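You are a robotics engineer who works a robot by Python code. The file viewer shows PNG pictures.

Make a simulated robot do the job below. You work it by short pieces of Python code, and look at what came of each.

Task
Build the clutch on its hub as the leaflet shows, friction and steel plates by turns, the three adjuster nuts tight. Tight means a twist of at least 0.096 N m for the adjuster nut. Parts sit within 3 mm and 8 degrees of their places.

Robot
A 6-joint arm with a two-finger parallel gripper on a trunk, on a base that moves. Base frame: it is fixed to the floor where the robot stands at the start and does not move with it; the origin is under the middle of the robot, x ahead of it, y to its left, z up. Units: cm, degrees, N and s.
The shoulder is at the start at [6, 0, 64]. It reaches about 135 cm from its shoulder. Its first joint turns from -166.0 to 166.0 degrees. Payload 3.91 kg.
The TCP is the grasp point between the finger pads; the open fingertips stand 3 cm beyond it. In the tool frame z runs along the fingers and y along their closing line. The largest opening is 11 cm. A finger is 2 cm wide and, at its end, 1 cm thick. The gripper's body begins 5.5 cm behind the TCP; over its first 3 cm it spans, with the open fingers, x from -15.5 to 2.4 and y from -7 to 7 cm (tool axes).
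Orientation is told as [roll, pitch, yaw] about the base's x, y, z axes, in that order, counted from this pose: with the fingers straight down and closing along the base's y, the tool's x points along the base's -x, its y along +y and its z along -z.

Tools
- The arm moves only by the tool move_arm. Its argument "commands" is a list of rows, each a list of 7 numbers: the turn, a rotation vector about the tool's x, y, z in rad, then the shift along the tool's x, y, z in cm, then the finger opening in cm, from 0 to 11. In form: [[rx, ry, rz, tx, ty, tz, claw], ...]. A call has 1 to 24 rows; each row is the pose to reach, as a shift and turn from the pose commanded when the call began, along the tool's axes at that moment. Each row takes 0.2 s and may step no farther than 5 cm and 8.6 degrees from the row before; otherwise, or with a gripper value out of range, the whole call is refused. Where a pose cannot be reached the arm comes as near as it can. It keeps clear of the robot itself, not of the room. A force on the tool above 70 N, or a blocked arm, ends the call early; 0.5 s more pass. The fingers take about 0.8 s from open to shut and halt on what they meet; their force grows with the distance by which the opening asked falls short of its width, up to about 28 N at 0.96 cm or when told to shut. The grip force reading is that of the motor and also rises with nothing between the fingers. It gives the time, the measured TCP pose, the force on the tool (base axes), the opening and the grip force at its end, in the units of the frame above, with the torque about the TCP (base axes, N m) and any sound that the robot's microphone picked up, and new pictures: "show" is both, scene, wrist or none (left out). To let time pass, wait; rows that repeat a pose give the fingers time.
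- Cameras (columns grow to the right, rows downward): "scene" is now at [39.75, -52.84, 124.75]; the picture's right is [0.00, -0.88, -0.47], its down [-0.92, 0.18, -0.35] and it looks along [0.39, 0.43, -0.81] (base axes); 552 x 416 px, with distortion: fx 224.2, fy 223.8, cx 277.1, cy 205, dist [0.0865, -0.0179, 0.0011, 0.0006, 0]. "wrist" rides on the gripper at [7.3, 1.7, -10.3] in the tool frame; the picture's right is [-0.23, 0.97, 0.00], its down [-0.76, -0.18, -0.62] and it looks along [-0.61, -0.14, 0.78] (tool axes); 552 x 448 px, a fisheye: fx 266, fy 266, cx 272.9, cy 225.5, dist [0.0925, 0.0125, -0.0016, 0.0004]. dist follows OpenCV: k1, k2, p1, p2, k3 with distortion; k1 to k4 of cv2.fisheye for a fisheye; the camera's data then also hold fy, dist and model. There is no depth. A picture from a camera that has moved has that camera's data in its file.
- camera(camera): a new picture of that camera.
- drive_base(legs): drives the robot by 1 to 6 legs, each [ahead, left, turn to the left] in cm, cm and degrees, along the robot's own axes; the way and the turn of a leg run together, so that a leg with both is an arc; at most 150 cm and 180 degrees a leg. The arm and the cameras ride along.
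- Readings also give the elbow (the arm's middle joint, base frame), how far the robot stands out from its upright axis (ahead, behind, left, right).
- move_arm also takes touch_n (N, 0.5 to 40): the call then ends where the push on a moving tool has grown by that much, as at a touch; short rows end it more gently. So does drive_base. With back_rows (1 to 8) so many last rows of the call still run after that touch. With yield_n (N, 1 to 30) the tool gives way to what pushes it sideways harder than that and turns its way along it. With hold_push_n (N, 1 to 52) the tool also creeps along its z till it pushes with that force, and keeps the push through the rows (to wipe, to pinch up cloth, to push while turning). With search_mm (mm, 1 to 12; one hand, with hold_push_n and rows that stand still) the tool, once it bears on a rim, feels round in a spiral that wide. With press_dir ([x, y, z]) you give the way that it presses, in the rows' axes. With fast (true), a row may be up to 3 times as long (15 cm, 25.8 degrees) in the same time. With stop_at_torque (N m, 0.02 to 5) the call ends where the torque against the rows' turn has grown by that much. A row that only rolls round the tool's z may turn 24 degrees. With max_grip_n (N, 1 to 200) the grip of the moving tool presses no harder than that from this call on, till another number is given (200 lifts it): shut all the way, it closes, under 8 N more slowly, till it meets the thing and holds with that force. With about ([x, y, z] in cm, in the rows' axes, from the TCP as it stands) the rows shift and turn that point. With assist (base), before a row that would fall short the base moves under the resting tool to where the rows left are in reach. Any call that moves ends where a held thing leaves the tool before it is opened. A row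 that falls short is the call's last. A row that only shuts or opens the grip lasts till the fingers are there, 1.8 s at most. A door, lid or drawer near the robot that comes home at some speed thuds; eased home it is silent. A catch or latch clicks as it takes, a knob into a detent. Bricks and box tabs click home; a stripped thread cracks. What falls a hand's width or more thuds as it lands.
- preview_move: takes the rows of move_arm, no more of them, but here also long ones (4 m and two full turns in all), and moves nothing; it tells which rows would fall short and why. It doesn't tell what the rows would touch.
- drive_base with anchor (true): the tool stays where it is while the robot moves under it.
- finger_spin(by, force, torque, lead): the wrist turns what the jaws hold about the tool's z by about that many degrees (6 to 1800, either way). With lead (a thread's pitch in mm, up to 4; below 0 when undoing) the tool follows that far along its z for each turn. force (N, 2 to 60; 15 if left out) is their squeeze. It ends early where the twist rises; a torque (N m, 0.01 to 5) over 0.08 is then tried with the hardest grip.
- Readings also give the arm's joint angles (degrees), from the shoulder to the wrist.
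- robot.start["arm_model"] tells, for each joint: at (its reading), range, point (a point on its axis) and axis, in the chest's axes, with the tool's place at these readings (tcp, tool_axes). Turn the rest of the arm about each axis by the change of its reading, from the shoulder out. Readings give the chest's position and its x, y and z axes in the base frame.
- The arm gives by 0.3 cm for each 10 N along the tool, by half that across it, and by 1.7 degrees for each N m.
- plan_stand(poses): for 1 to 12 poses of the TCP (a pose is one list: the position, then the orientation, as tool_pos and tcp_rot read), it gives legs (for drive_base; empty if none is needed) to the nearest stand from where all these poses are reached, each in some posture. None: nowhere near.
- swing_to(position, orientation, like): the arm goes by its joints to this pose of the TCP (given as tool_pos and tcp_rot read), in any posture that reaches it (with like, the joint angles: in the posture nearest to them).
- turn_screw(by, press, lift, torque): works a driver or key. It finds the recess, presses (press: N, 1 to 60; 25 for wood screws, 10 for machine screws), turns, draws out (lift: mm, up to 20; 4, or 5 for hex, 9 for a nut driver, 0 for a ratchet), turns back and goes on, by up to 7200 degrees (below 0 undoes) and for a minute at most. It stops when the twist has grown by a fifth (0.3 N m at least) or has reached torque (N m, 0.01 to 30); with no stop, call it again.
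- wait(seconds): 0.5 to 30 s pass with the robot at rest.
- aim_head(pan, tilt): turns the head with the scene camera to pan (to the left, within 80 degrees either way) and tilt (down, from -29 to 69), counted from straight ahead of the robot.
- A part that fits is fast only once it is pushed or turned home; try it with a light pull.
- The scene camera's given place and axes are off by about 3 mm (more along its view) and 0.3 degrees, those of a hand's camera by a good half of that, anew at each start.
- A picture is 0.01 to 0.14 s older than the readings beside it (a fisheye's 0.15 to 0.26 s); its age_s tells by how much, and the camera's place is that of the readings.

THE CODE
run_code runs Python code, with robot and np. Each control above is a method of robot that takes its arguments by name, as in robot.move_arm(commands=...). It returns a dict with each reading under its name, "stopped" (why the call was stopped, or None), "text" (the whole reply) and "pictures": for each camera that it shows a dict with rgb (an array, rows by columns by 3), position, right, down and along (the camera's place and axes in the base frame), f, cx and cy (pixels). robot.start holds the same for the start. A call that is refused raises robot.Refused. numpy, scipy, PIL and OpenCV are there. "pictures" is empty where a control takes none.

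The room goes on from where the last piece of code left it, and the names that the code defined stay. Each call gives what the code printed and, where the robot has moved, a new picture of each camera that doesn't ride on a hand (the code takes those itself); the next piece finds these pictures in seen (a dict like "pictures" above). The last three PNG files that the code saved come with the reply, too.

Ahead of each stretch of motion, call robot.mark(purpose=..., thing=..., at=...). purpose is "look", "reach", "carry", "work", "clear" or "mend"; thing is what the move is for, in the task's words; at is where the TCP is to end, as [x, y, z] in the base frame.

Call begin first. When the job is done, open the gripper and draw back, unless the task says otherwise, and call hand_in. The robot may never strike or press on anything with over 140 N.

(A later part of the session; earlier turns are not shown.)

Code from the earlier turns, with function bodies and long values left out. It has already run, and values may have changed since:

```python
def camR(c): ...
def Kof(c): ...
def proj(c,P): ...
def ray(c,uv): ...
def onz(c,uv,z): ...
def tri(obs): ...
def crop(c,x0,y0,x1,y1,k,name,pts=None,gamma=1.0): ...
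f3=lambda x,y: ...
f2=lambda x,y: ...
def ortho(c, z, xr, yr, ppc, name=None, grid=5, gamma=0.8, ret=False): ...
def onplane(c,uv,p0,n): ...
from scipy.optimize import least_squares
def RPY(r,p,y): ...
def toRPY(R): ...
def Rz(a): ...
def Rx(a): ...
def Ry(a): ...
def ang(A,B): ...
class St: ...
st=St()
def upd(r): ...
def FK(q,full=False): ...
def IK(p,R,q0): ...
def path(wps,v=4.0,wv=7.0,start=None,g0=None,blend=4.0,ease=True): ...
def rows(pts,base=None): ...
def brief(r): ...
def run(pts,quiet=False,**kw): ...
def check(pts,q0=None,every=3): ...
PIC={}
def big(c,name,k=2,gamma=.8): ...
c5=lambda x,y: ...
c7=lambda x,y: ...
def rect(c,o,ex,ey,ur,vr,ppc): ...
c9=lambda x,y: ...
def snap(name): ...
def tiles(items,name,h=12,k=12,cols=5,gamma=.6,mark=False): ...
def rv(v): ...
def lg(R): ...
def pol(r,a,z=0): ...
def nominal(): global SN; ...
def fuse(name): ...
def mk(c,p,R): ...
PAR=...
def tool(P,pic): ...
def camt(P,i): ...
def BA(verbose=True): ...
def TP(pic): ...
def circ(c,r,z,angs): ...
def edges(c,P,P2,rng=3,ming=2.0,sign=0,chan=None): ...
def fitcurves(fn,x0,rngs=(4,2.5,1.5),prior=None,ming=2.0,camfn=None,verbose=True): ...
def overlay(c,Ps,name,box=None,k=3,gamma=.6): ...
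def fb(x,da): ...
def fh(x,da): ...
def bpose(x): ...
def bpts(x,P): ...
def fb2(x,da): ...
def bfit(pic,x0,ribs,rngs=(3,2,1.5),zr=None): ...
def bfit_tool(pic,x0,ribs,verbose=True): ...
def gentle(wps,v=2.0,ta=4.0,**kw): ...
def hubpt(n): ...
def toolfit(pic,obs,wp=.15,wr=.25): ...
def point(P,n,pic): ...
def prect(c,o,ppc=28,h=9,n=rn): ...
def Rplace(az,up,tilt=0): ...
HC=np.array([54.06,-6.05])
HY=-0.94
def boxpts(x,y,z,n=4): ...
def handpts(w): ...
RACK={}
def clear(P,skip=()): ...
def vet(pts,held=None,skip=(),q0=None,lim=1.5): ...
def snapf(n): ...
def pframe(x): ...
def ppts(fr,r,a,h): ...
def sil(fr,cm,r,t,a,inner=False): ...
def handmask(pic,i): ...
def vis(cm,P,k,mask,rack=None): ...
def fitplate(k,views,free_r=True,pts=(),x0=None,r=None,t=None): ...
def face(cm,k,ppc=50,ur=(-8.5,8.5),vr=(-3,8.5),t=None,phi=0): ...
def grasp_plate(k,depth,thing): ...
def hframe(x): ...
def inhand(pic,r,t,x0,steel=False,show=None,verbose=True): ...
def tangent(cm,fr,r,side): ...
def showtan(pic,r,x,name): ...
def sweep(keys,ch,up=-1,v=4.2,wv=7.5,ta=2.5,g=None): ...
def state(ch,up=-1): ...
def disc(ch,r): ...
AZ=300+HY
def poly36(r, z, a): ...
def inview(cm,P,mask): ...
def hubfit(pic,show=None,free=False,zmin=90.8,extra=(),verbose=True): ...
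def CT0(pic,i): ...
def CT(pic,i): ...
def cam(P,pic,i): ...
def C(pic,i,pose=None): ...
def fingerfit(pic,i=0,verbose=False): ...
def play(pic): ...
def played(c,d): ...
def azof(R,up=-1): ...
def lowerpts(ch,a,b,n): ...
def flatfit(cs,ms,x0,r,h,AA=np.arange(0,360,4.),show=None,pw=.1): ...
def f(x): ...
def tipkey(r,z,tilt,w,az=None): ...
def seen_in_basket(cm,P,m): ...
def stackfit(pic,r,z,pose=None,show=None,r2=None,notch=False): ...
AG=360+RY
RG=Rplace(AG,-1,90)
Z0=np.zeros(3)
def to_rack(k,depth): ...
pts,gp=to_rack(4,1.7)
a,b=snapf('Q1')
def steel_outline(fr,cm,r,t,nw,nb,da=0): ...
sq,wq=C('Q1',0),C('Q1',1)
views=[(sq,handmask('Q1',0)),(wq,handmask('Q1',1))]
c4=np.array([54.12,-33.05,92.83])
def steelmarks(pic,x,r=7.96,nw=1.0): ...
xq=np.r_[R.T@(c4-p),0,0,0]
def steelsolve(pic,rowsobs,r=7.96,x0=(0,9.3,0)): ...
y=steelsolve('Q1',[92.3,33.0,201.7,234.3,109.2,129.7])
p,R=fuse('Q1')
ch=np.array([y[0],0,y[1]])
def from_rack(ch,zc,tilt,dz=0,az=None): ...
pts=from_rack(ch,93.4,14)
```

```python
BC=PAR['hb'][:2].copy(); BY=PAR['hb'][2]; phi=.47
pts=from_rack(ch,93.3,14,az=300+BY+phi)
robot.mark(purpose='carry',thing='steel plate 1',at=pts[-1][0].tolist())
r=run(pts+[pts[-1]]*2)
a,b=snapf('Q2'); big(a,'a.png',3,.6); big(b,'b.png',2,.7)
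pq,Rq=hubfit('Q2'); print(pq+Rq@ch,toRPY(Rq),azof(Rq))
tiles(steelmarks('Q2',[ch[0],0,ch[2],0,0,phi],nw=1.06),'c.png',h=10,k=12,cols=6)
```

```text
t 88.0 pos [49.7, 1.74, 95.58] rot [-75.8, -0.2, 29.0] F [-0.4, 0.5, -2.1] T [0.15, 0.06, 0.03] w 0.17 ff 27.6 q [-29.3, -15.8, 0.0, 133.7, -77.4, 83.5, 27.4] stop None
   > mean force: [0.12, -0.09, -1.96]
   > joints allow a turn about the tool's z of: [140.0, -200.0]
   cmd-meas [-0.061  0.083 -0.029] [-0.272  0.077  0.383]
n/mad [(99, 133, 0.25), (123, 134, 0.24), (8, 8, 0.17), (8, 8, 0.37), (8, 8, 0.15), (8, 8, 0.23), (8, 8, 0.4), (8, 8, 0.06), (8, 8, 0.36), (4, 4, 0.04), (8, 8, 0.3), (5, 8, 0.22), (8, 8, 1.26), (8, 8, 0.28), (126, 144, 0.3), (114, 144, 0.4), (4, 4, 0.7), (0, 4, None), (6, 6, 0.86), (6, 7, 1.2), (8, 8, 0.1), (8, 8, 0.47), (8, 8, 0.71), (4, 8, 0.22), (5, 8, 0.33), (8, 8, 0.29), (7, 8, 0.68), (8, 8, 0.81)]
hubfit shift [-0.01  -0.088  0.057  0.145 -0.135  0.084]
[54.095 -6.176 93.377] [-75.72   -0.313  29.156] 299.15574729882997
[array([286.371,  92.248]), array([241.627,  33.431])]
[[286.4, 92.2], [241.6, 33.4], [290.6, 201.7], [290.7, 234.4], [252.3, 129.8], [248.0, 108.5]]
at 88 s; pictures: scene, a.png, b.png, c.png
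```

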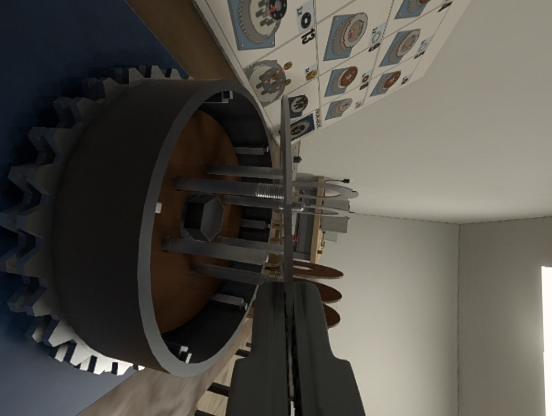

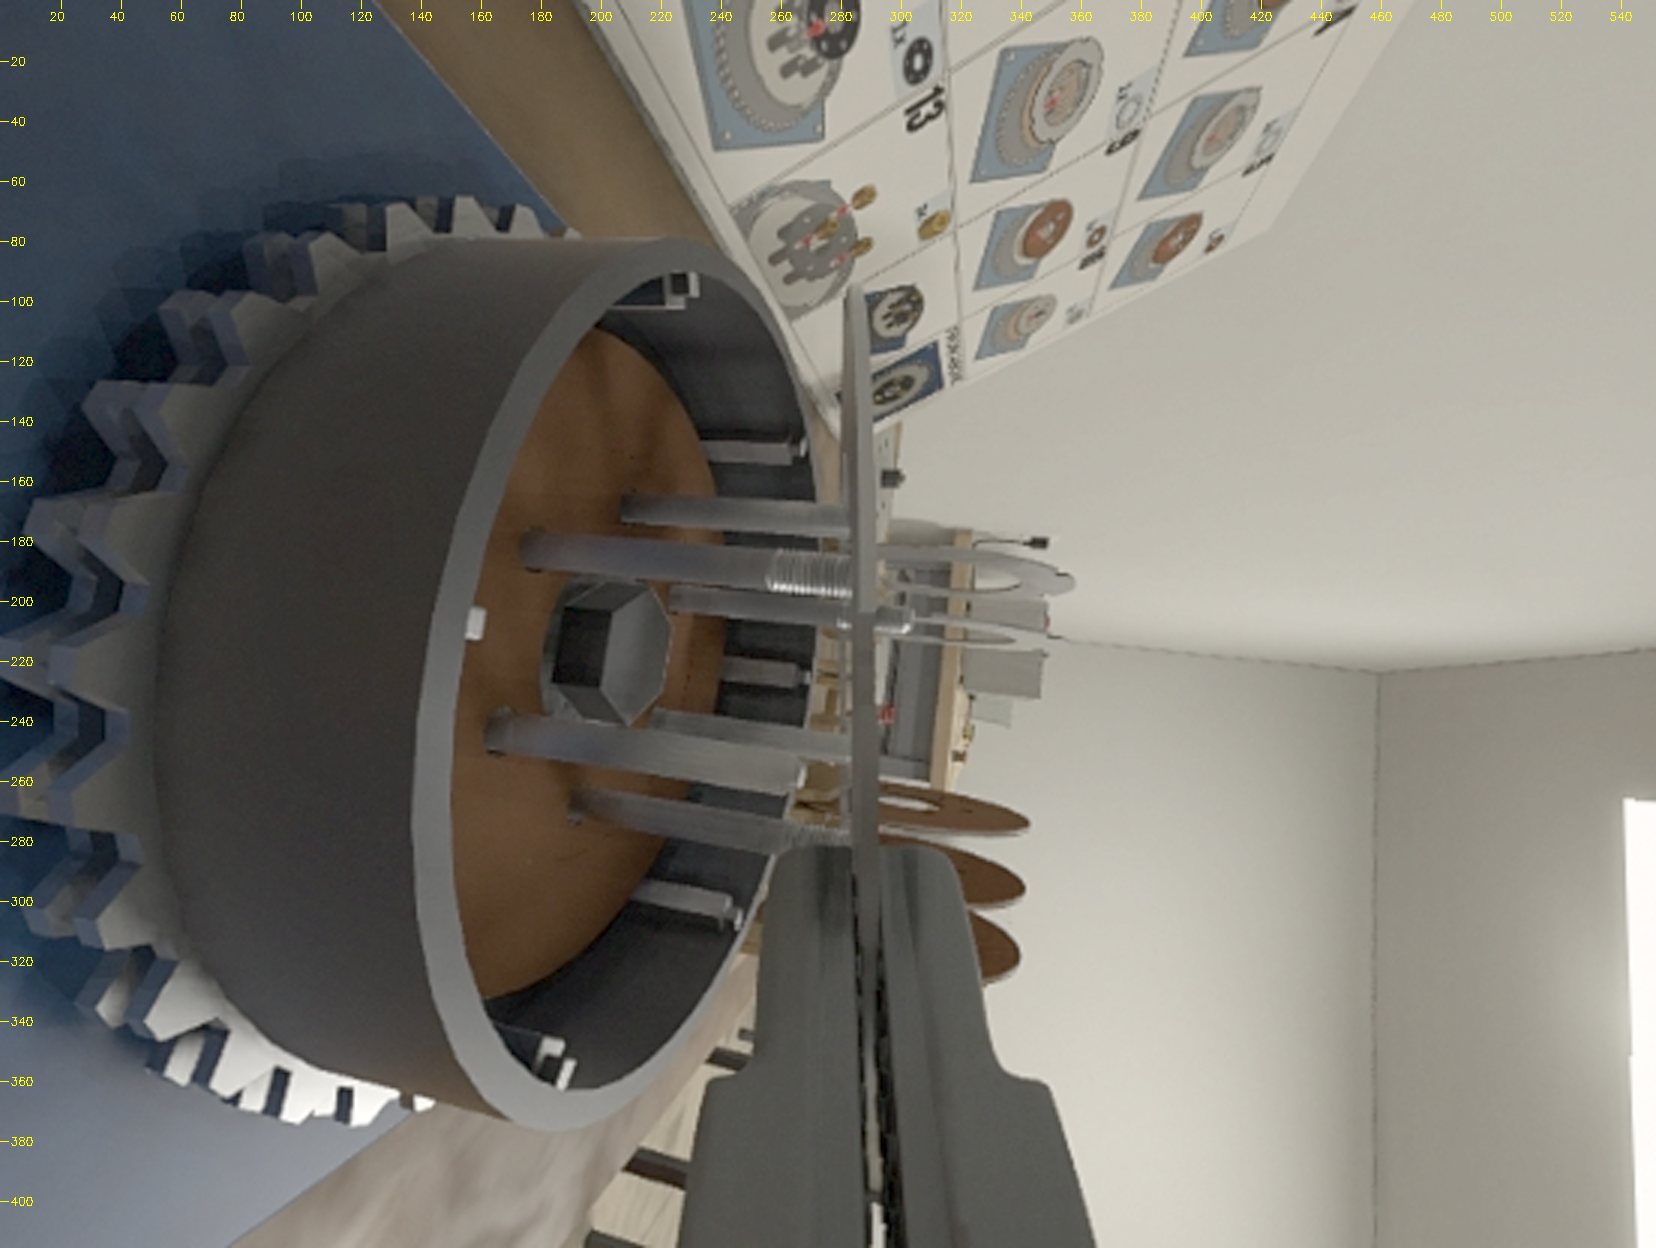

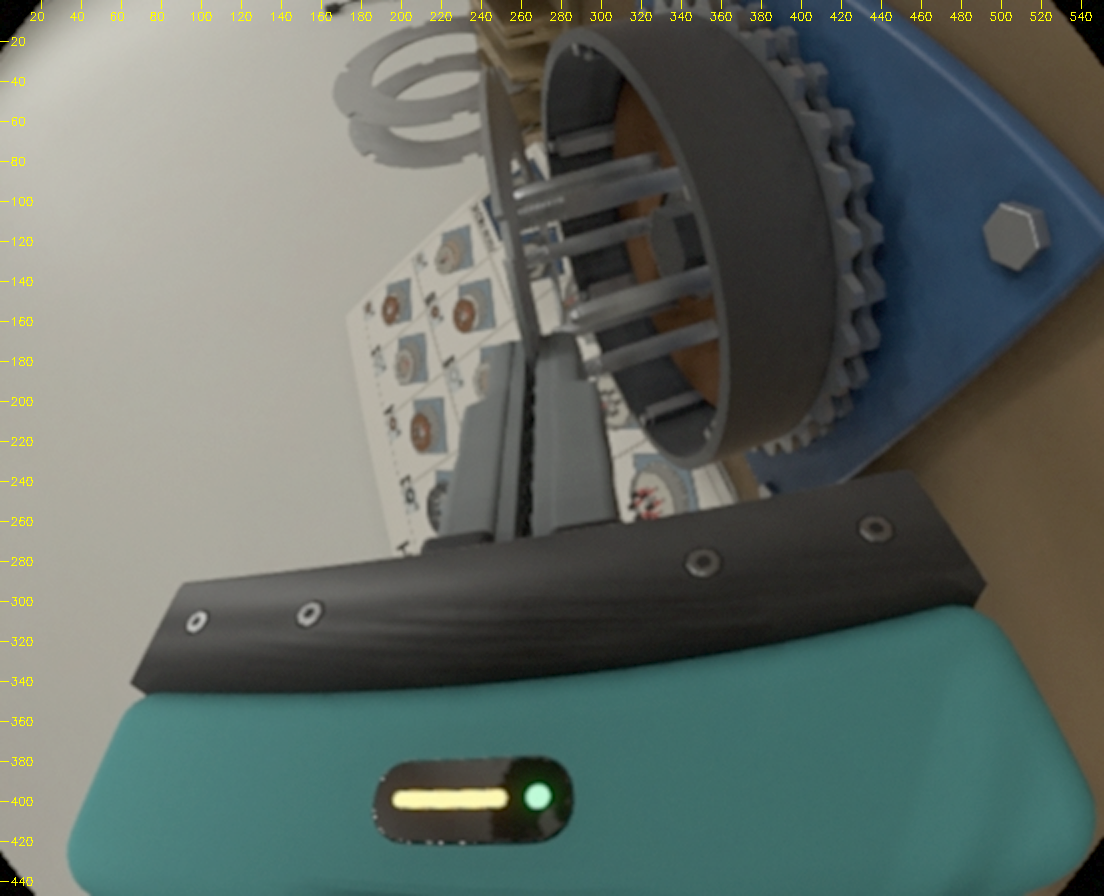

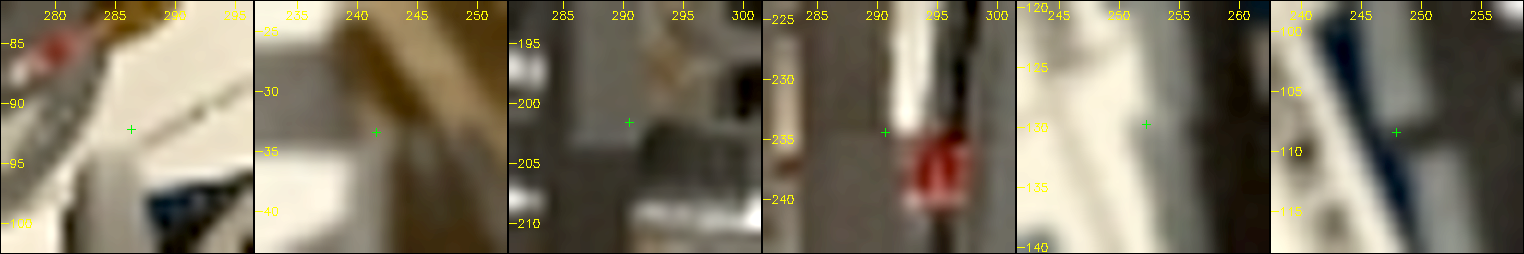

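```python
y=steelsolve('Q2',[93.7,32.7,203.5,np.nan,108.2,np.nan])
ch=np.array([.07,0,9.31]); phi=.92
def insert(pose,ch,phi,zc,tilt,delta=.05,n=8,first=.3):
    p,R=pose; cen=p+R@ch; k0=state(ch); tl=np.degrees(np.arcsin(-R[2,2])); az=300+BY
    d=np.r_[BC+pol(delta,az)[:2],zc]-cen; k2=list(np.array(k0)+[*d,az+phi-azof(R),tilt-tl,0]); k1=list(k2); k1[2]=k0[2]-first
    print('centre',cen,'corr',d,'daz',az+phi-azof(R),'dtilt',tilt-tl)
    return lowerpts(ch,k0,k1,1)+lowerpts(ch,k1,k2,n)
pts=insert((pq,Rq),ch,phi,89.72,14.6)
robot.mark(purpose='carry',thing='steel plate 1',at=pts[-1][0].tolist())
r=run(pts,touch_n=3.5)
a,b=snapf('Q3'); big(a,'a.png',3,.6); big(b,'b.png',2,.7)
pq,Rq=hubfit('Q3',verbose=False); print(pq+Rq@ch,toRPY(Rq),azof(Rq))
```

```text
cx,cz,phi,nw [0.073 9.2   0.682 1.079] res [-0.268 -0.396 -0.013 -0.03  -0.029] sd [0.022 0.068 0.216 0.03 ]
centre [54.045 -6.209 93.375] corr [ 0.058  0.069 -3.655] daz 0.6778445937724769 dtilt 0.31986793224471377
t 90.3 pos [49.48, 1.75, 92.14] rot [-75.9, 0.1, 29.7] F [-0.4, -1.1, -1.9] T [0.01, 0.06, -0.21] w 0.17 ff 27.9 q [-29.6, -14.2, 0.0, 136.5, -78.0, 82.3, 31.6] stop None
   > joints allow a turn about the tool's z of: [140.0, -200.0]
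   cmd-meas [ 0.13   0.078 -0.194] [0.24  0.023 0.361]
[54.001 -6.036 89.896] [-75.918   0.47   29.744] 299.7442367208796
at 90 s; pictures: scene, a.png, b.png
```

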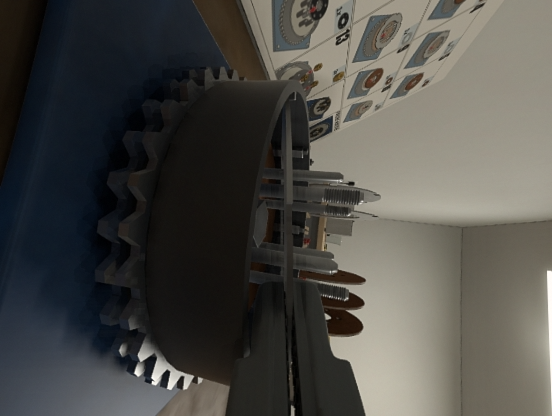

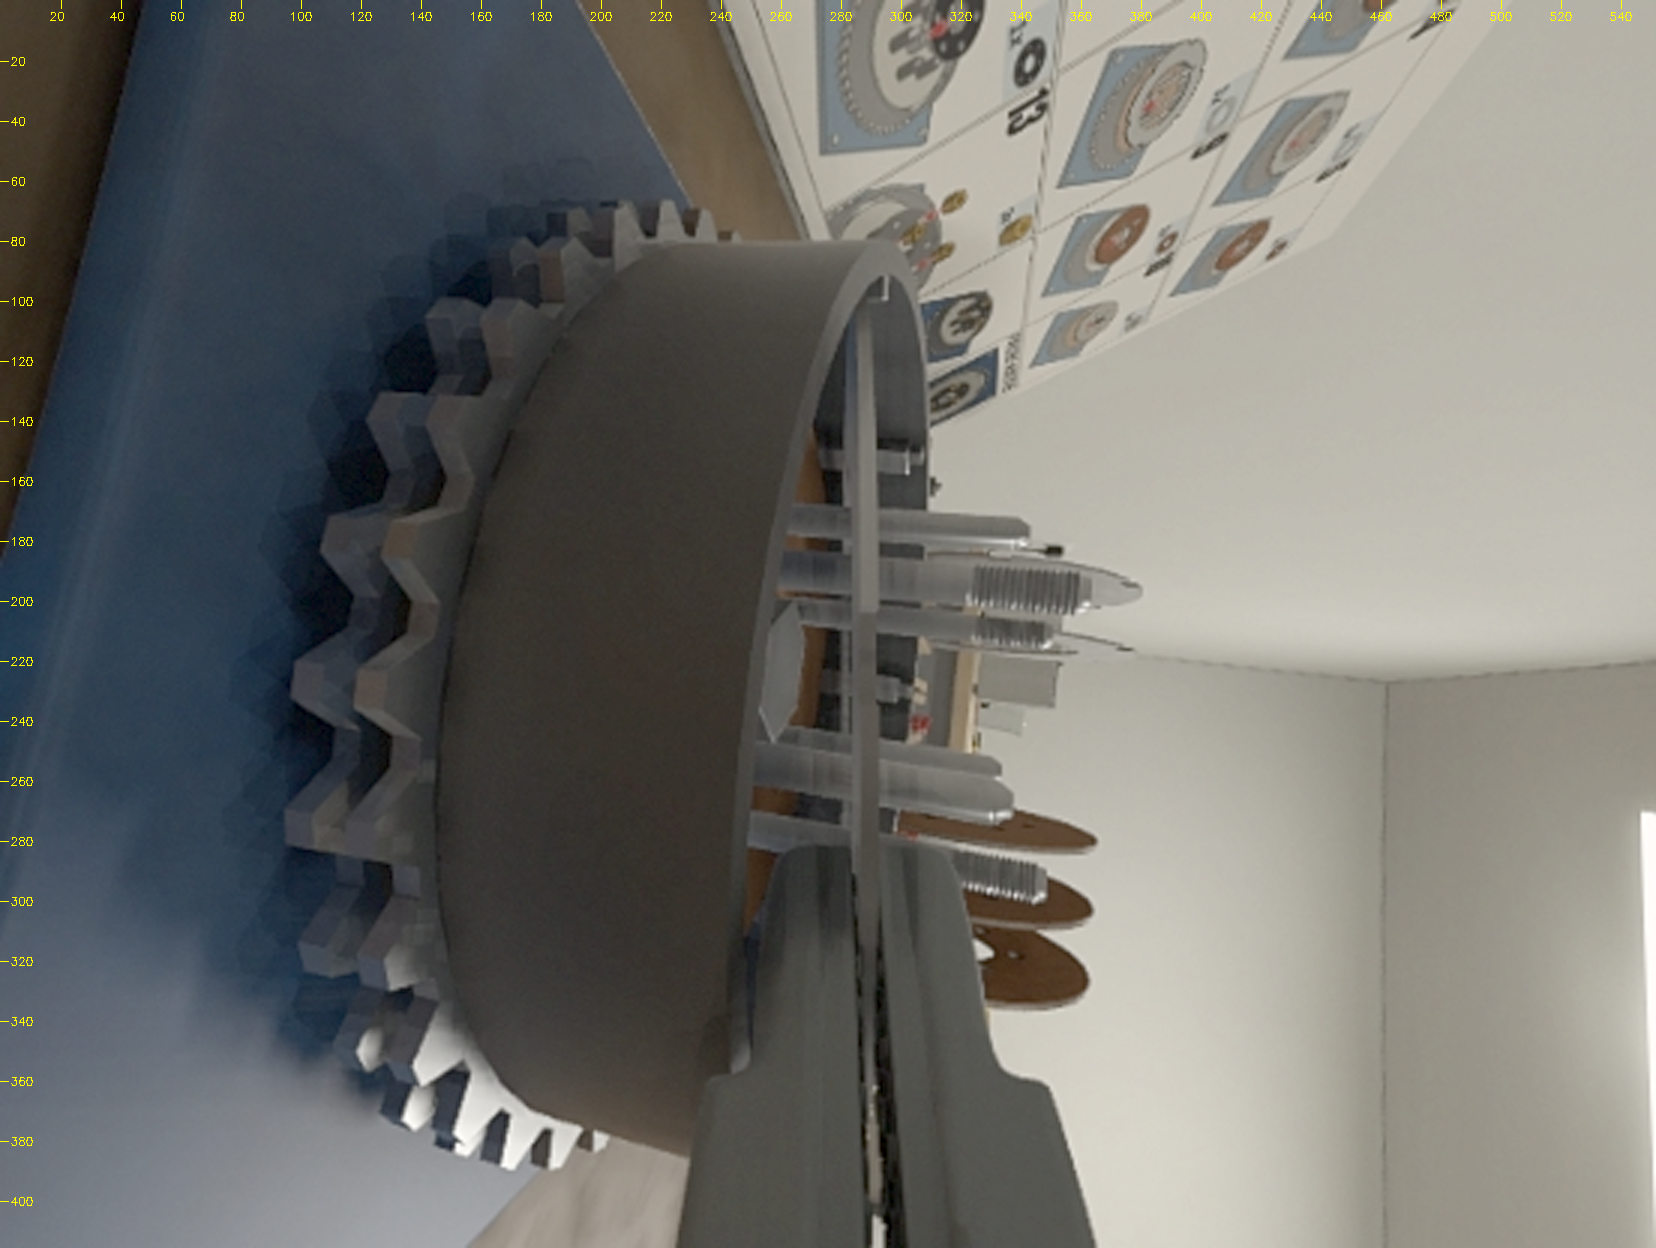

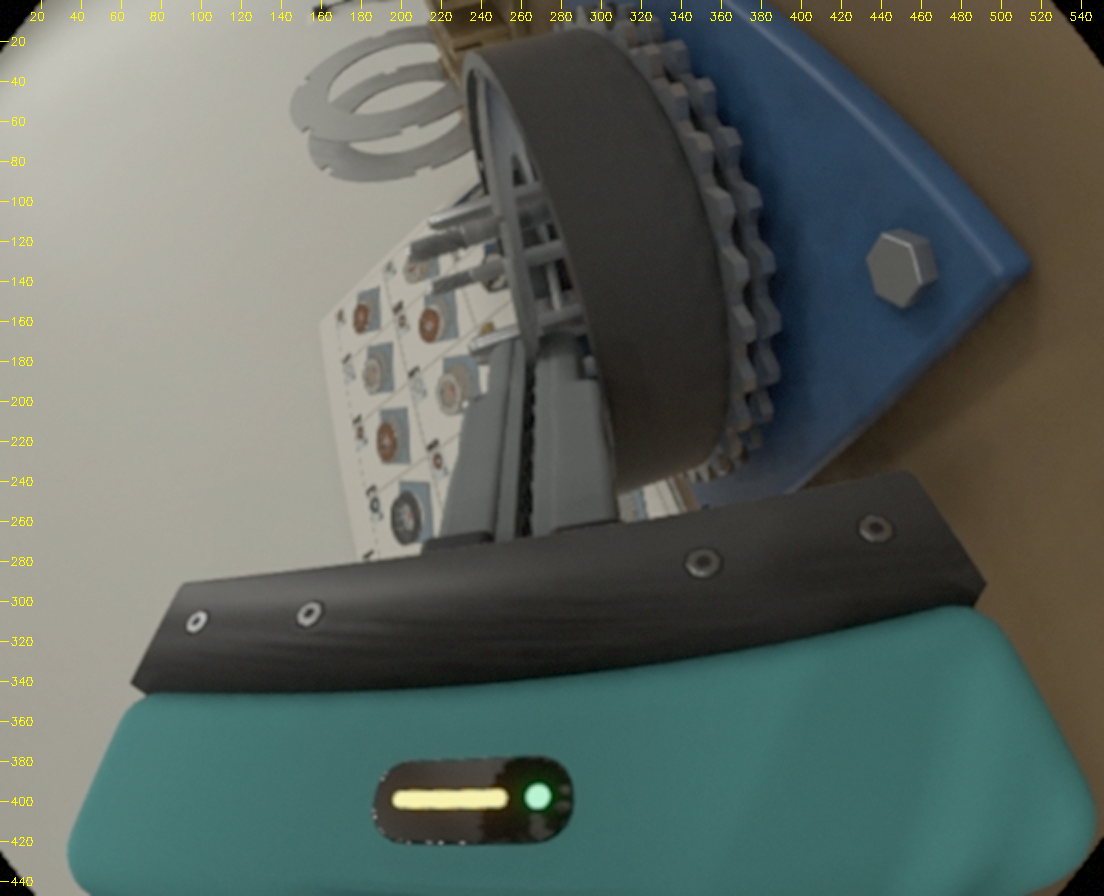

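```python
k0=state(ch); k1=list(np.array(k0)+[*pol(.13,299)[:2],0,0,.3,0]); k2=list(np.array(k1)+[0,0,-.2,0,0,0])
r=run(lowerpts(ch,k0,k1,1)+lowerpts(ch,k1,k2,1)*3)
a,b=snapf('Q4'); pq,Rq=hubfit('Q4',verbose=False); print(pq+Rq@ch,toRPY(Rq),azof(Rq))
crop(a,230,70,330,170,10,'a.png',gamma=.55); crop(b,215,15,300,100,10,'b.png',gamma=.55); crop(a,215,270,335,416,6,'c.png',gamma=.5)
```

```text
t 91.2 pos [49.55, 1.72, 92.01] rot [-74.9, 0.1, 30.0] F [-0.6, 1.2, -2.3] T [0.1, 0.09, -0.13] w 0.17 ff 28.5 q [-29.3, -14.4, 0.0, 136.5, -77.6, 81.5, 31.2] stop None
   > mean force: [-0.53, 0.66, -1.36]
   > joints allow a turn about the tool's z of: [140.0, -200.0]
   cmd-meas [ 0.129 -0.016 -0.216] [-0.366 -0.327  0.062]
[54.094 -6.085 89.602] [-75.122   0.25   30.043] 300.0434328845512
at 91 s; pictures: scene, a.png, b.png, c.png
```

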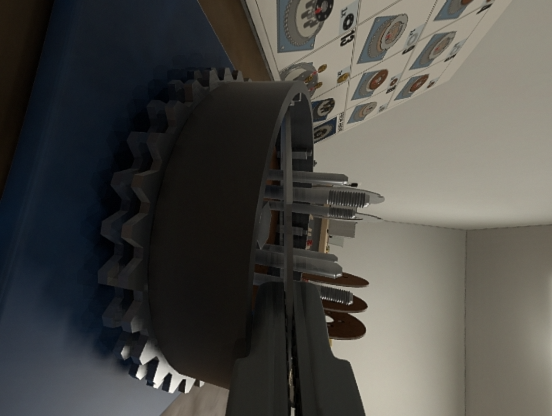

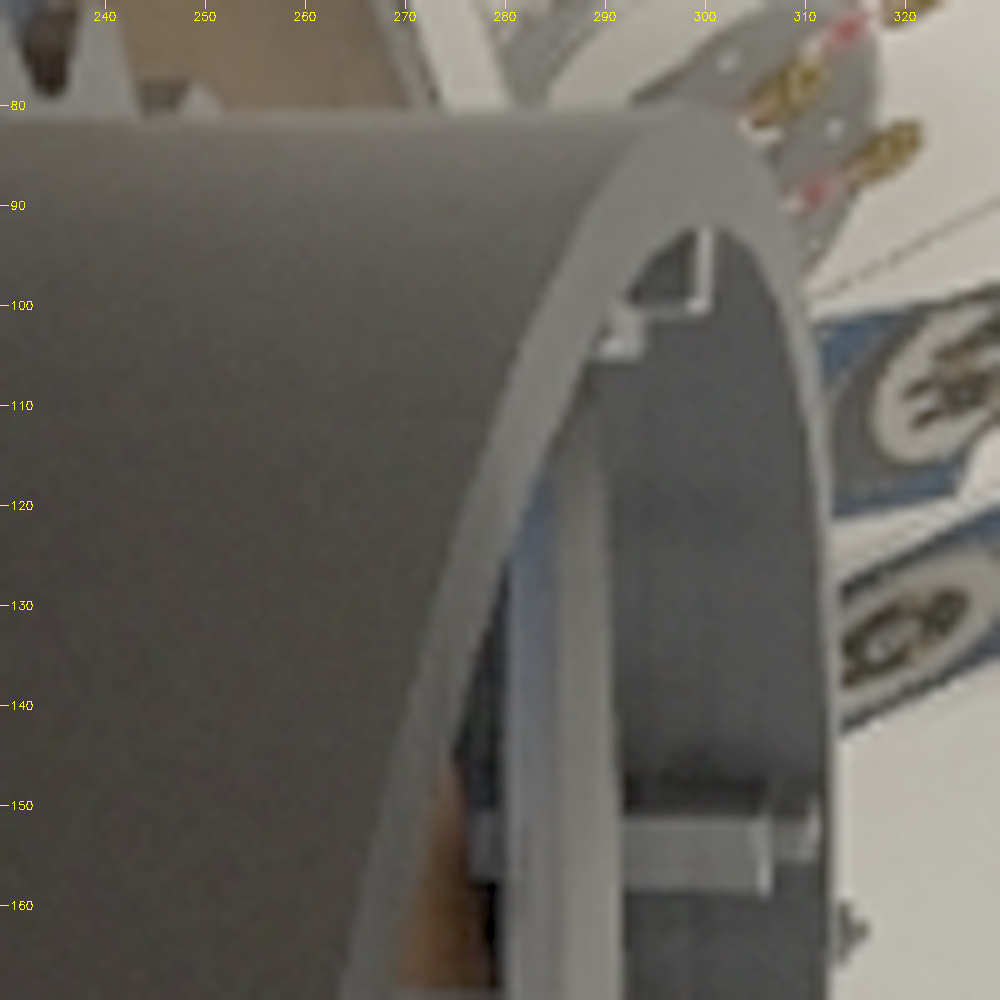

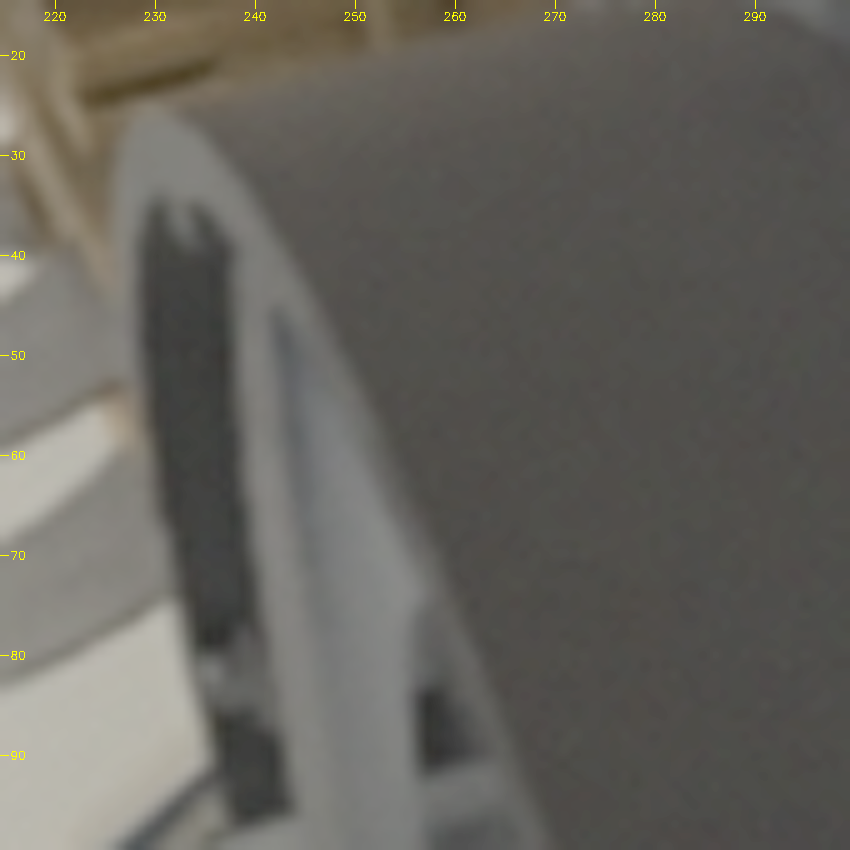

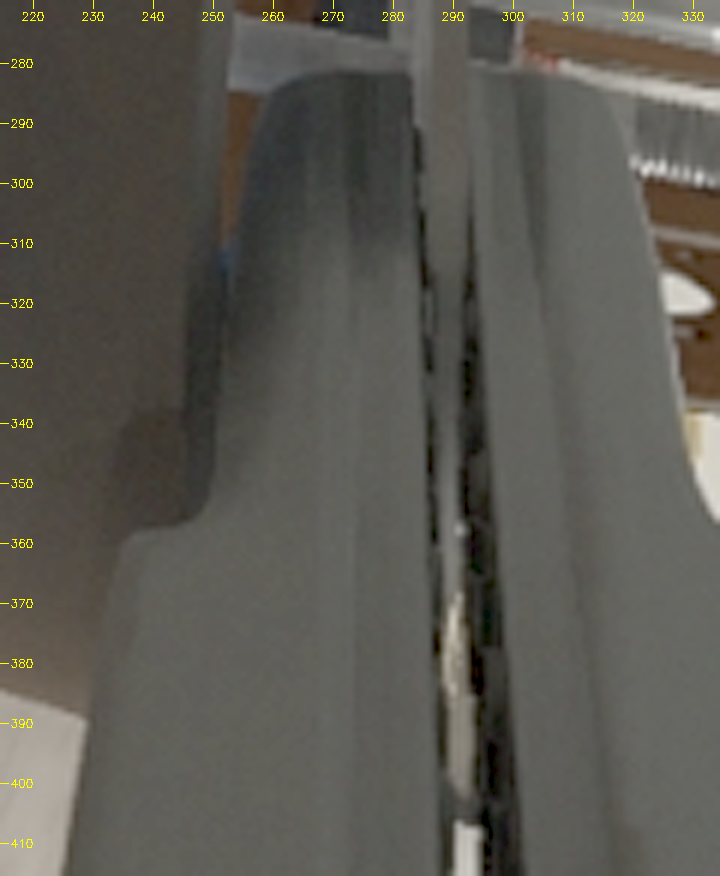

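```python
def spatula(pose,w=.85):
    p,R=pose; pc,Rc=st.cmd; az=azof(Rc); dt=np.degrees(np.arcsin(-Rc[2,2])-np.arcsin(-R[2,2])); off=pc-p
    L=p+R@np.array([0,st.w/2+.08,3]); tl=np.degrees(np.arcsin(-R[2,2])); r0=np.linalg.norm(L[:2]-BC); ze=L[2]+(7.7-r0)*np.tan(np.radians(tl)); print('tip r,z',r0,L[2],'edge z',ze)
    def key(r,z,t,g):
        Rk=Rplace(az,-1,t+dt); Lk=np.r_[L[:2]-pol(r-r0,az)[:2],z]; return (Lk+off-Rplace(az,-1,t)@np.array([0,g/2+.08,3]),Rk,g)
    k=key(r0,L[2]+.03,tl,w); ze=max(ze,91.5)
    return [(k[0],k[1],0),k,key(r0+.4,L[2]+.03+.3*(ze-L[2]-.1),tl+4,w),key(7.0,ze-.25,tl+11,w),key(7.6,ze+.1,tl+18,w),key(8.2,ze+.7,tl+24,w),key(8.4,ze+1.9,tl+28,1.0),key(8.2,ze+3,tl+30,1.0)]
pts=spatula((pq,Rq)); vet([(p-(st.cmd[0]-pq),R,g) for p,R,g in pts],lim=.3)
robot.mark(purpose='clear',thing='steel plate 1',at=pts[-1][0].tolist())
r=run(pts+[pts[-1]])
a,b=snapf('Q5'); big(a,'a.png',3,.6); big(b,'b.png',2,.7)
```

```text
tip r,z 6.144237986034649 91.06223296738115 edge z 91.4755400040025
1 [49.7  1.7 92.4] ['fing-basket 0.2'] 
rows 8 q lo [-29. -19. 125. -78.  74.   6.] hi [-23. -14. 136. -47.  82.  31.] max step 7.1
t 93.6 pos [49.27, 2.45, 96.95] rot [-45.1, -0.4, 30.2] F [0.3, 0.0, 0.1] T [-0.02, 0.02, 0.0] w 0.89 ff 0.1 q [-22.8, -19.4, 0.0, 124.7, -47.0, 73.8, 6.3] stop None
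   > joints allow a turn about the tool's z of: [160.0, -170.0]
   cmd-meas [-0.054  0.044 -0.121] [-0.443  0.205 -0.14 ]
at 94 s; pictures: scene, a.png, b.png
```

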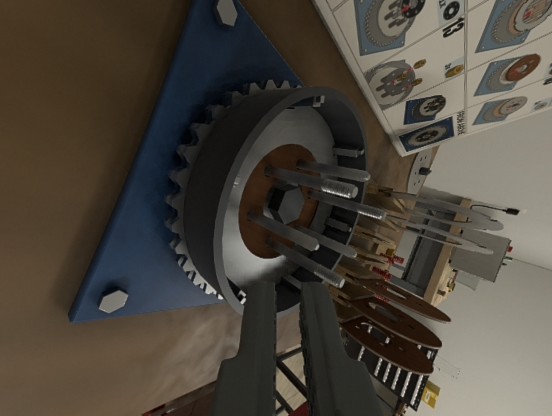

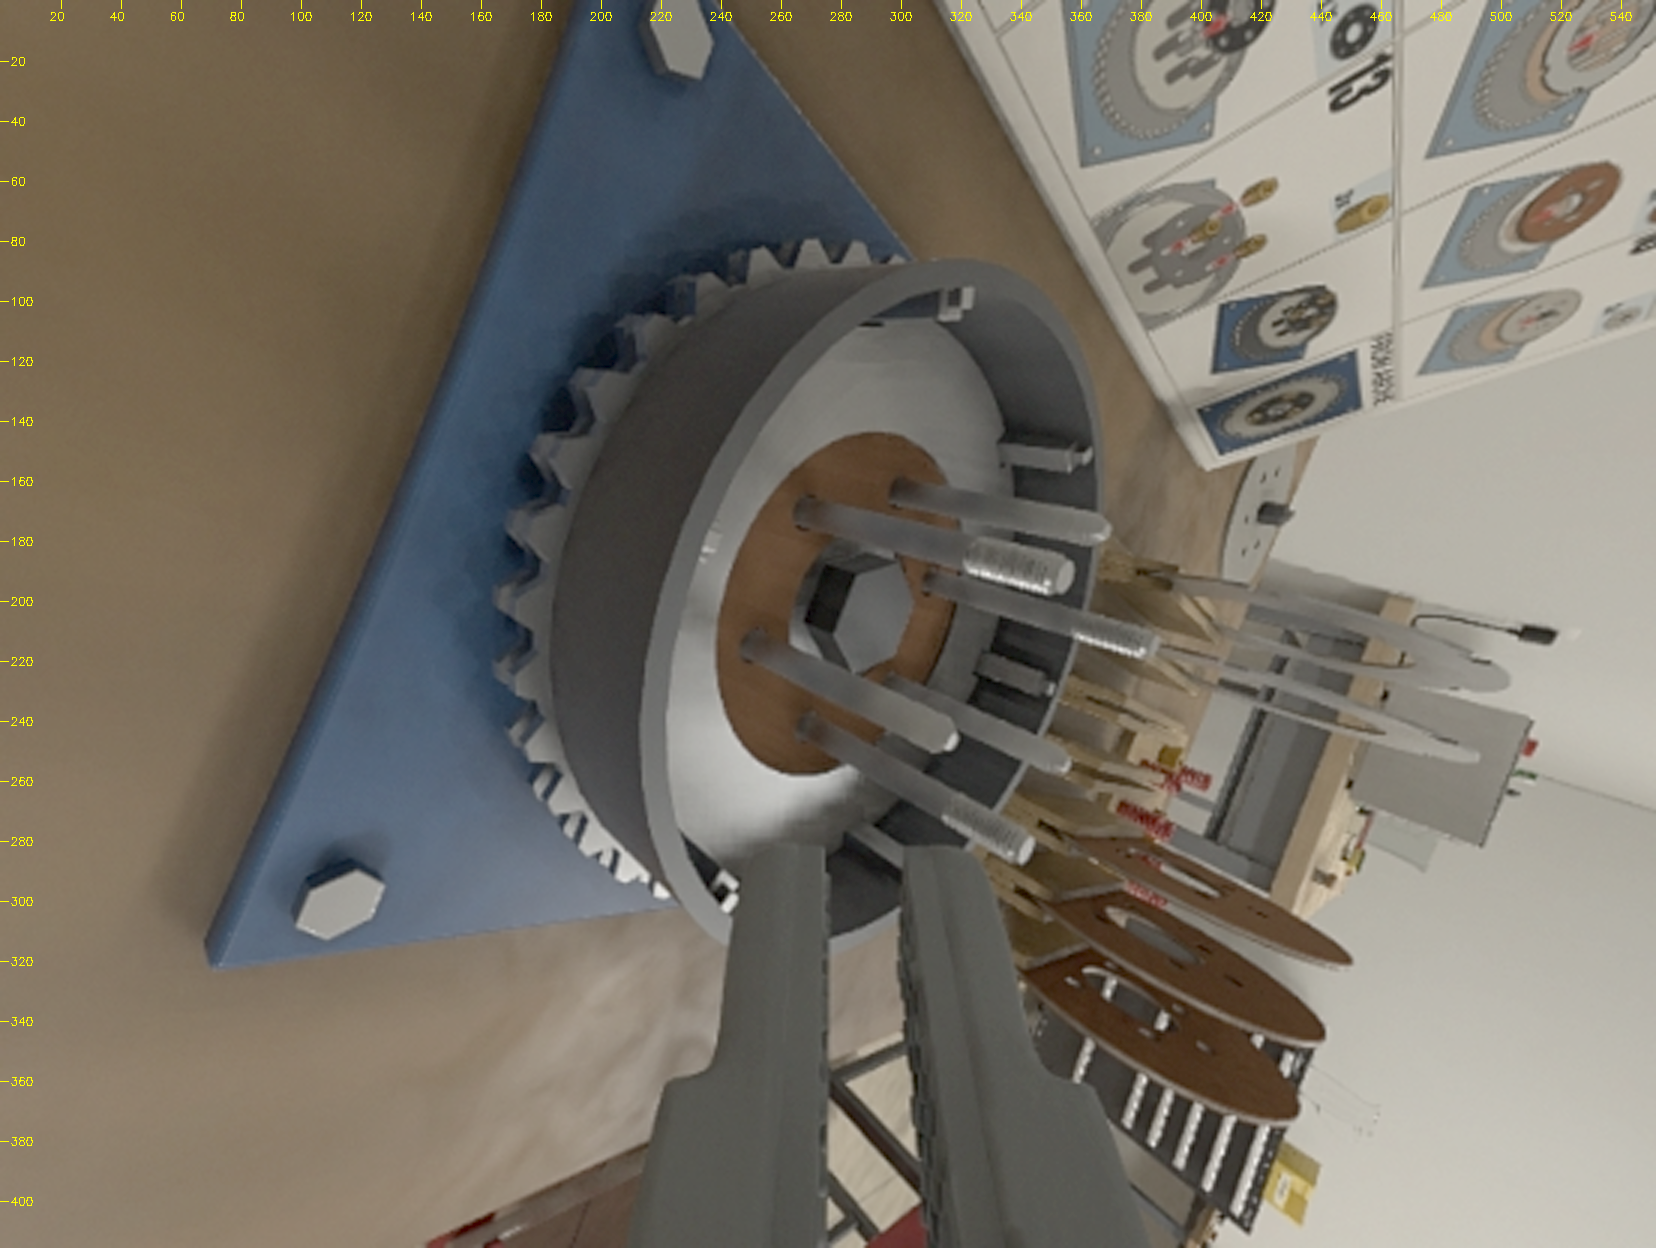

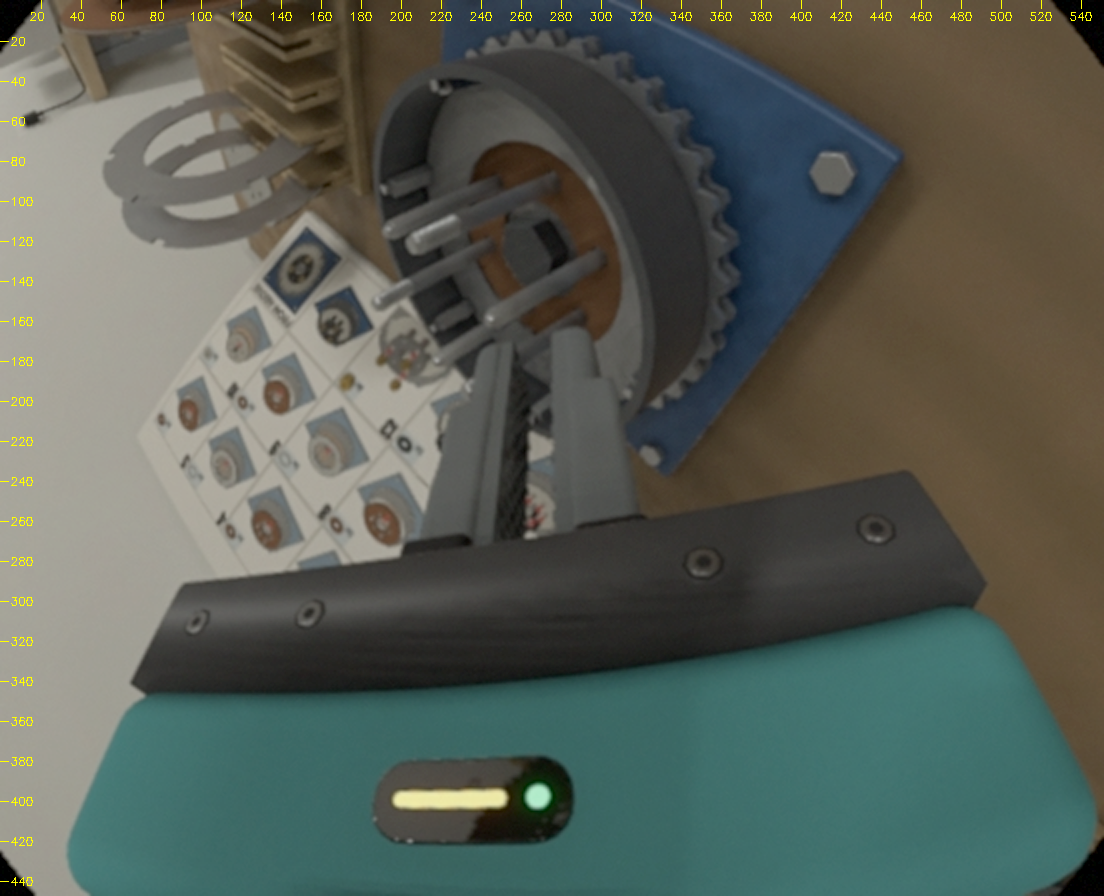

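```python
x=stackfit('Q5',5.02,87.7,show=('a.png',(205,85,375,320),4))
def to_rack(k,depth):
    v=RACK[k]; gp=v['c']+[0,0,v['r']-depth+3]; s=state(Z0); top=max(u['c'][2]+u['r'] for u in RACK.values())
    keys=[s,(s[0],s[1]-.3,max(s[2]+2,99.5),s[3]+4,s[4]+8,1.7),((s[0]+gp[0])/2,-13,top+4,337,77,1.7),(gp[0],gp[1]+5,top+5.5,AG,90,1.7),(gp[0],gp[1],gp[2]+3.3,AG,90,1.7),(*gp,AG,90,1.7,1.6)]
    return sweep(keys,Z0,v=4.5,wv=8.1,ta=2.3),gp
pts,gp=to_rack(2,1.8); vet(pts,lim=1.0)
if abs(x[2]-87.7)<.15 and np.hypot(x[3],x[4])<1.2:
    robot.mark(purpose='reach',thing='friction plate 2',at=gp.tolist())
    r=run(pts); r=run([(gp,RG,0)]); a,b=snapf('R1')
    p,R=fuse('R1'); ch=R.T@(RACK[2]['c']-p); ch[1]=0; print(ch,'phi',-np.degrees(np.arcsin(R[2,0])))
    tiles(showtan('R1',7.21,np.r_[ch,0,0,0],''),'c.png',h=12,k=14,cols=2)
```

```text
n/mad [(81, 120, 0.24), (85, 102, 0.37)]
top face [54.119 -6.045 87.607  0.775 -0.132]
12 [ 47.1 -32.9 103. ] ['fing-pl2 0.9'] 
13 [ 47.1 -32.9 101.2] ['fing-pl2 0.7'] 
14 [ 47.1 -32.9 100.6] ['fing-pl2 0.7'] 
rows 15 q lo [ -23.  -22.  100.  -47.   69. -128.] hi [ 39.  -7. 125.   1.  89.   6.] max step 16.4
t 98.0 pos [47.08, -32.96, 100.62] rot [-0.1, -0.4, 88.8] F [0.5, -0.8, -0.4] T [-0.02, -0.01, -0.01] w 1.72 ff 0.1 q [38.9, -6.7, 0.0, 103.8, 0.4, 83.0, -127.8] stop None
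   > joints allow a turn about the tool's z of: [300.0, -40.0]
   cmd-meas [0.03  0.018 0.02 ] [-0.398  0.107  0.25 ]
t 98.6 pos [47.08, -32.95, 100.59] rot [-0.1, -0.4, 88.8] F [0.3, -0.8, 0.7] T [-0.06, 0.02, 0.06] w 0.31 ff 28.1 q [38.9, -6.7, 0.0, 103.8, 0.4, 83.0, -127.8] stop None
   > mean force: [-0.24, -0.4, -0.17]
   > joints allow a turn about the tool's z of: [300.0, -40.0]
   cmd-meas [0.03  0.008 0.05 ] [-0.398  0.107  0.25 ]
[0.071 0.    8.481] phi 0.4149994465537817
[array([286.236, 110.201]), array([243.597,  44.018])]
at 99 s; pictures: scene, a.png, c.png
```

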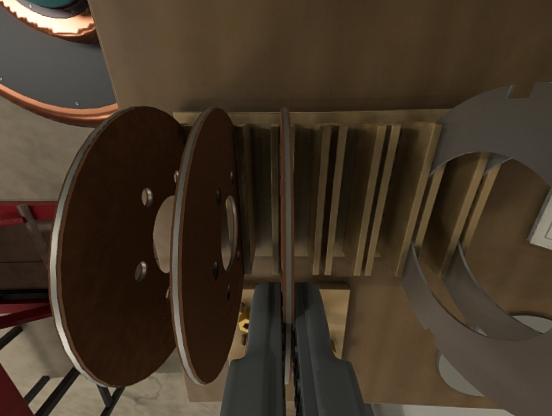

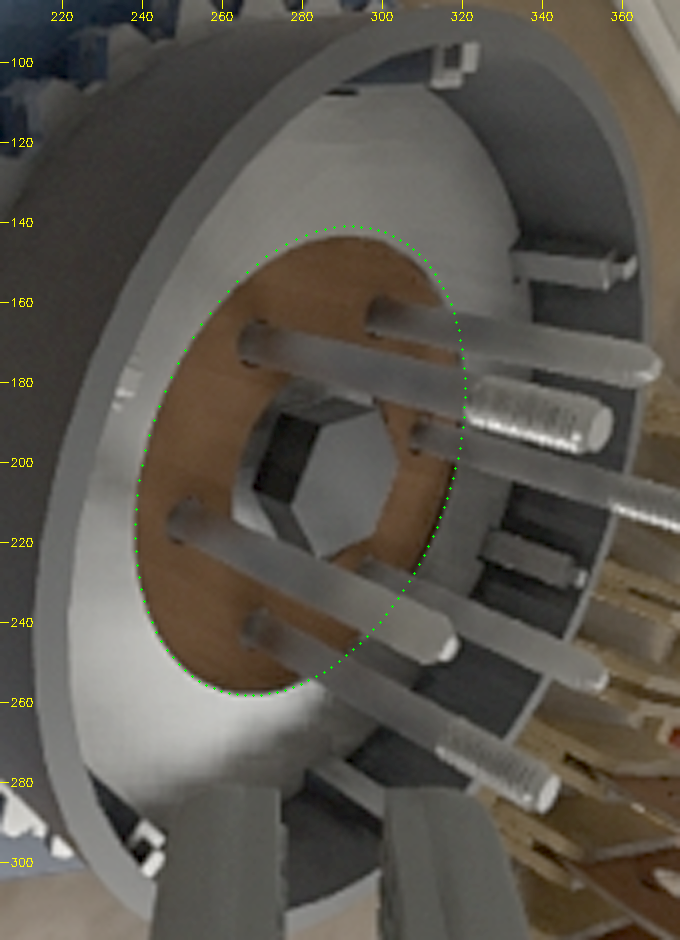

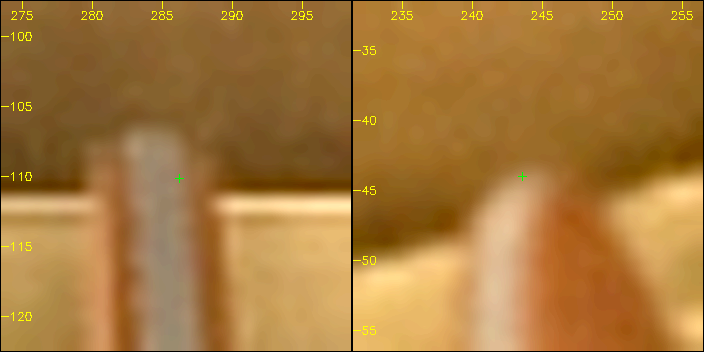

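```python
ch=np.array([0.03,0,8.48]); phi=.55; RACK.pop(2)
pts=from_rack(ch,95.3,3,az=300+HY+phi); vet(pts,disc(ch,7.28)[:24],lim=1.0,skip=('rack',))
robot.mark(purpose='carry',thing='friction plate 2',at=pts[-1][0].tolist())
r=run(pts+[pts[-1]]*2)
a,b=snapf('R2'); pq,Rq=hubfit('R2',verbose=False); print(pq+Rq@ch,toRPY(Rq),azof(Rq),play('R2'))
tiles(showtan('R2',7.21,np.r_[ch,0,0,0],'')+[(PIC['P3'][0],(285,107.7)),(PIC['P3'][1],(247,44.4))],'c.png',h=12,k=14,cols=4)
```

```text
rows 20 q lo [ -29.  -28.   97.  -88.   58. -128.] hi [ 39.  -7. 137.   3.  92.  33.] max step 16.7
t 103.3 pos [49.99, 1.54, 95.87] rot [-86.4, 0.0, 29.7] F [-0.6, -0.6, -1.6] T [0.1, 0.03, 0.03] w 0.31 ff 28.3 q [-29.7, -14.2, 0.0, 136.4, -87.0, 88.1, 32.4] stop None
   > mean force: [-0.28, -0.13, -1.98]
   > joints allow a turn about the tool's z of: [140.0, -200.0]
   cmd-meas [-0.088 -0.213 -0.126] [-0.521 -0.297 -0.09 ]
[54.07  -5.914 95.382] [-86.436  -0.194  29.712] 299.71241043585235 [ 0.016 -0.021]
[array([286.288, 108.815]), array([243.791,  44.648])]
at 103 s; pictures: scene, c.png
```

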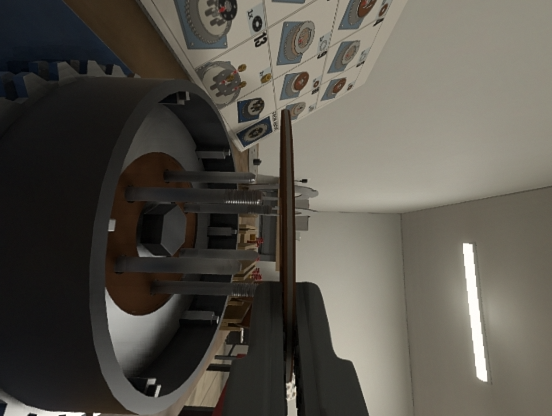

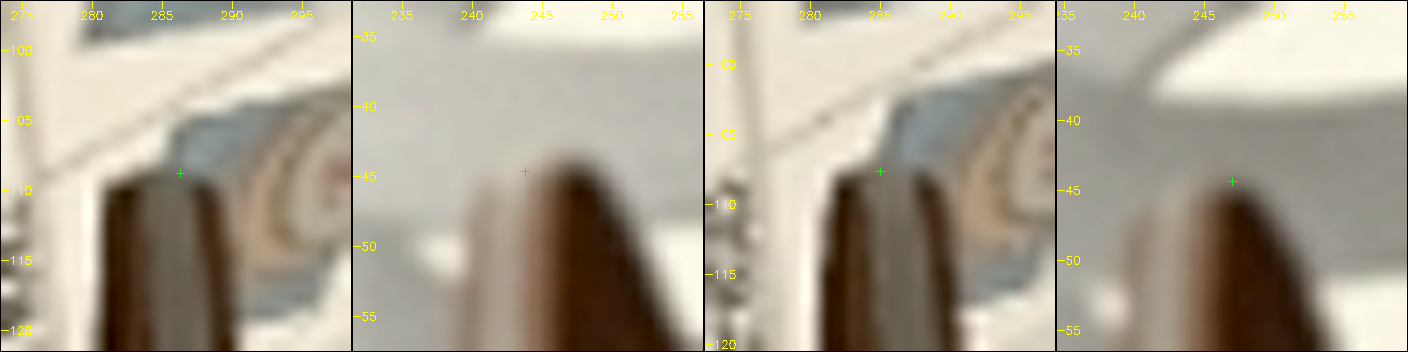

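```python
ch=np.array([0.055,0,8.48]); phi=.85
def thread(pose,ch,phi,zc=92.0,tilt=4,n=7):
    p,R=pose; cen=p+R@ch; k0=state(ch); tl=np.degrees(np.arcsin(-R[2,2])); az=300+HY
    d=np.r_[HC+[0,-.02],zc]-cen; k2=list(np.array(k0)+[*d,az+phi-azof(R),tilt-tl,0]); k1=list(k2); k1[2]=k0[2]-.2
    print('centre',cen,'corr',d,'daz',az+phi-azof(R),'dtilt',tilt-tl)
    return lowerpts(ch,k0,k1,1)+lowerpts(ch,k1,k2,n)
pts=thread((pq,Rq),ch,phi)
robot.mark(purpose='carry',thing='friction plate 2',at=pts[-1][0].tolist())
r=run(pts,touch_n=5)
a,b=snapf('R3'); pq,Rq=hubfit('R3',zmin=90.6,verbose=False); print(pq+Rq@ch,toRPY(Rq),azof(Rq))
```

```text
centre [54.049 -5.926 95.382] corr [ 0.011 -0.144 -3.382] daz 0.1975895641476768 dtilt 0.43613294093253385
t 106.2 pos [49.82, 1.16, 92.57] rot [-86.5, 0.1, 29.8] F [1.0, 0.5, -1.2] T [0.08, 0.04, 0.08] w 0.31 ff 28.0 q [-29.5, -12.3, 0.0, 139.0, -87.4, 87.6, 36.7] stop None
   > joints allow a turn about the tool's z of: [130.0, -210.0]
   cmd-meas [ 0.07   0.006 -0.144] [-0.006 -0.119  0.008]
[54.012 -6.13  92.024] [-86.503   0.032  29.816] 299.8157897210418
at 106 s; pictures: scene
```

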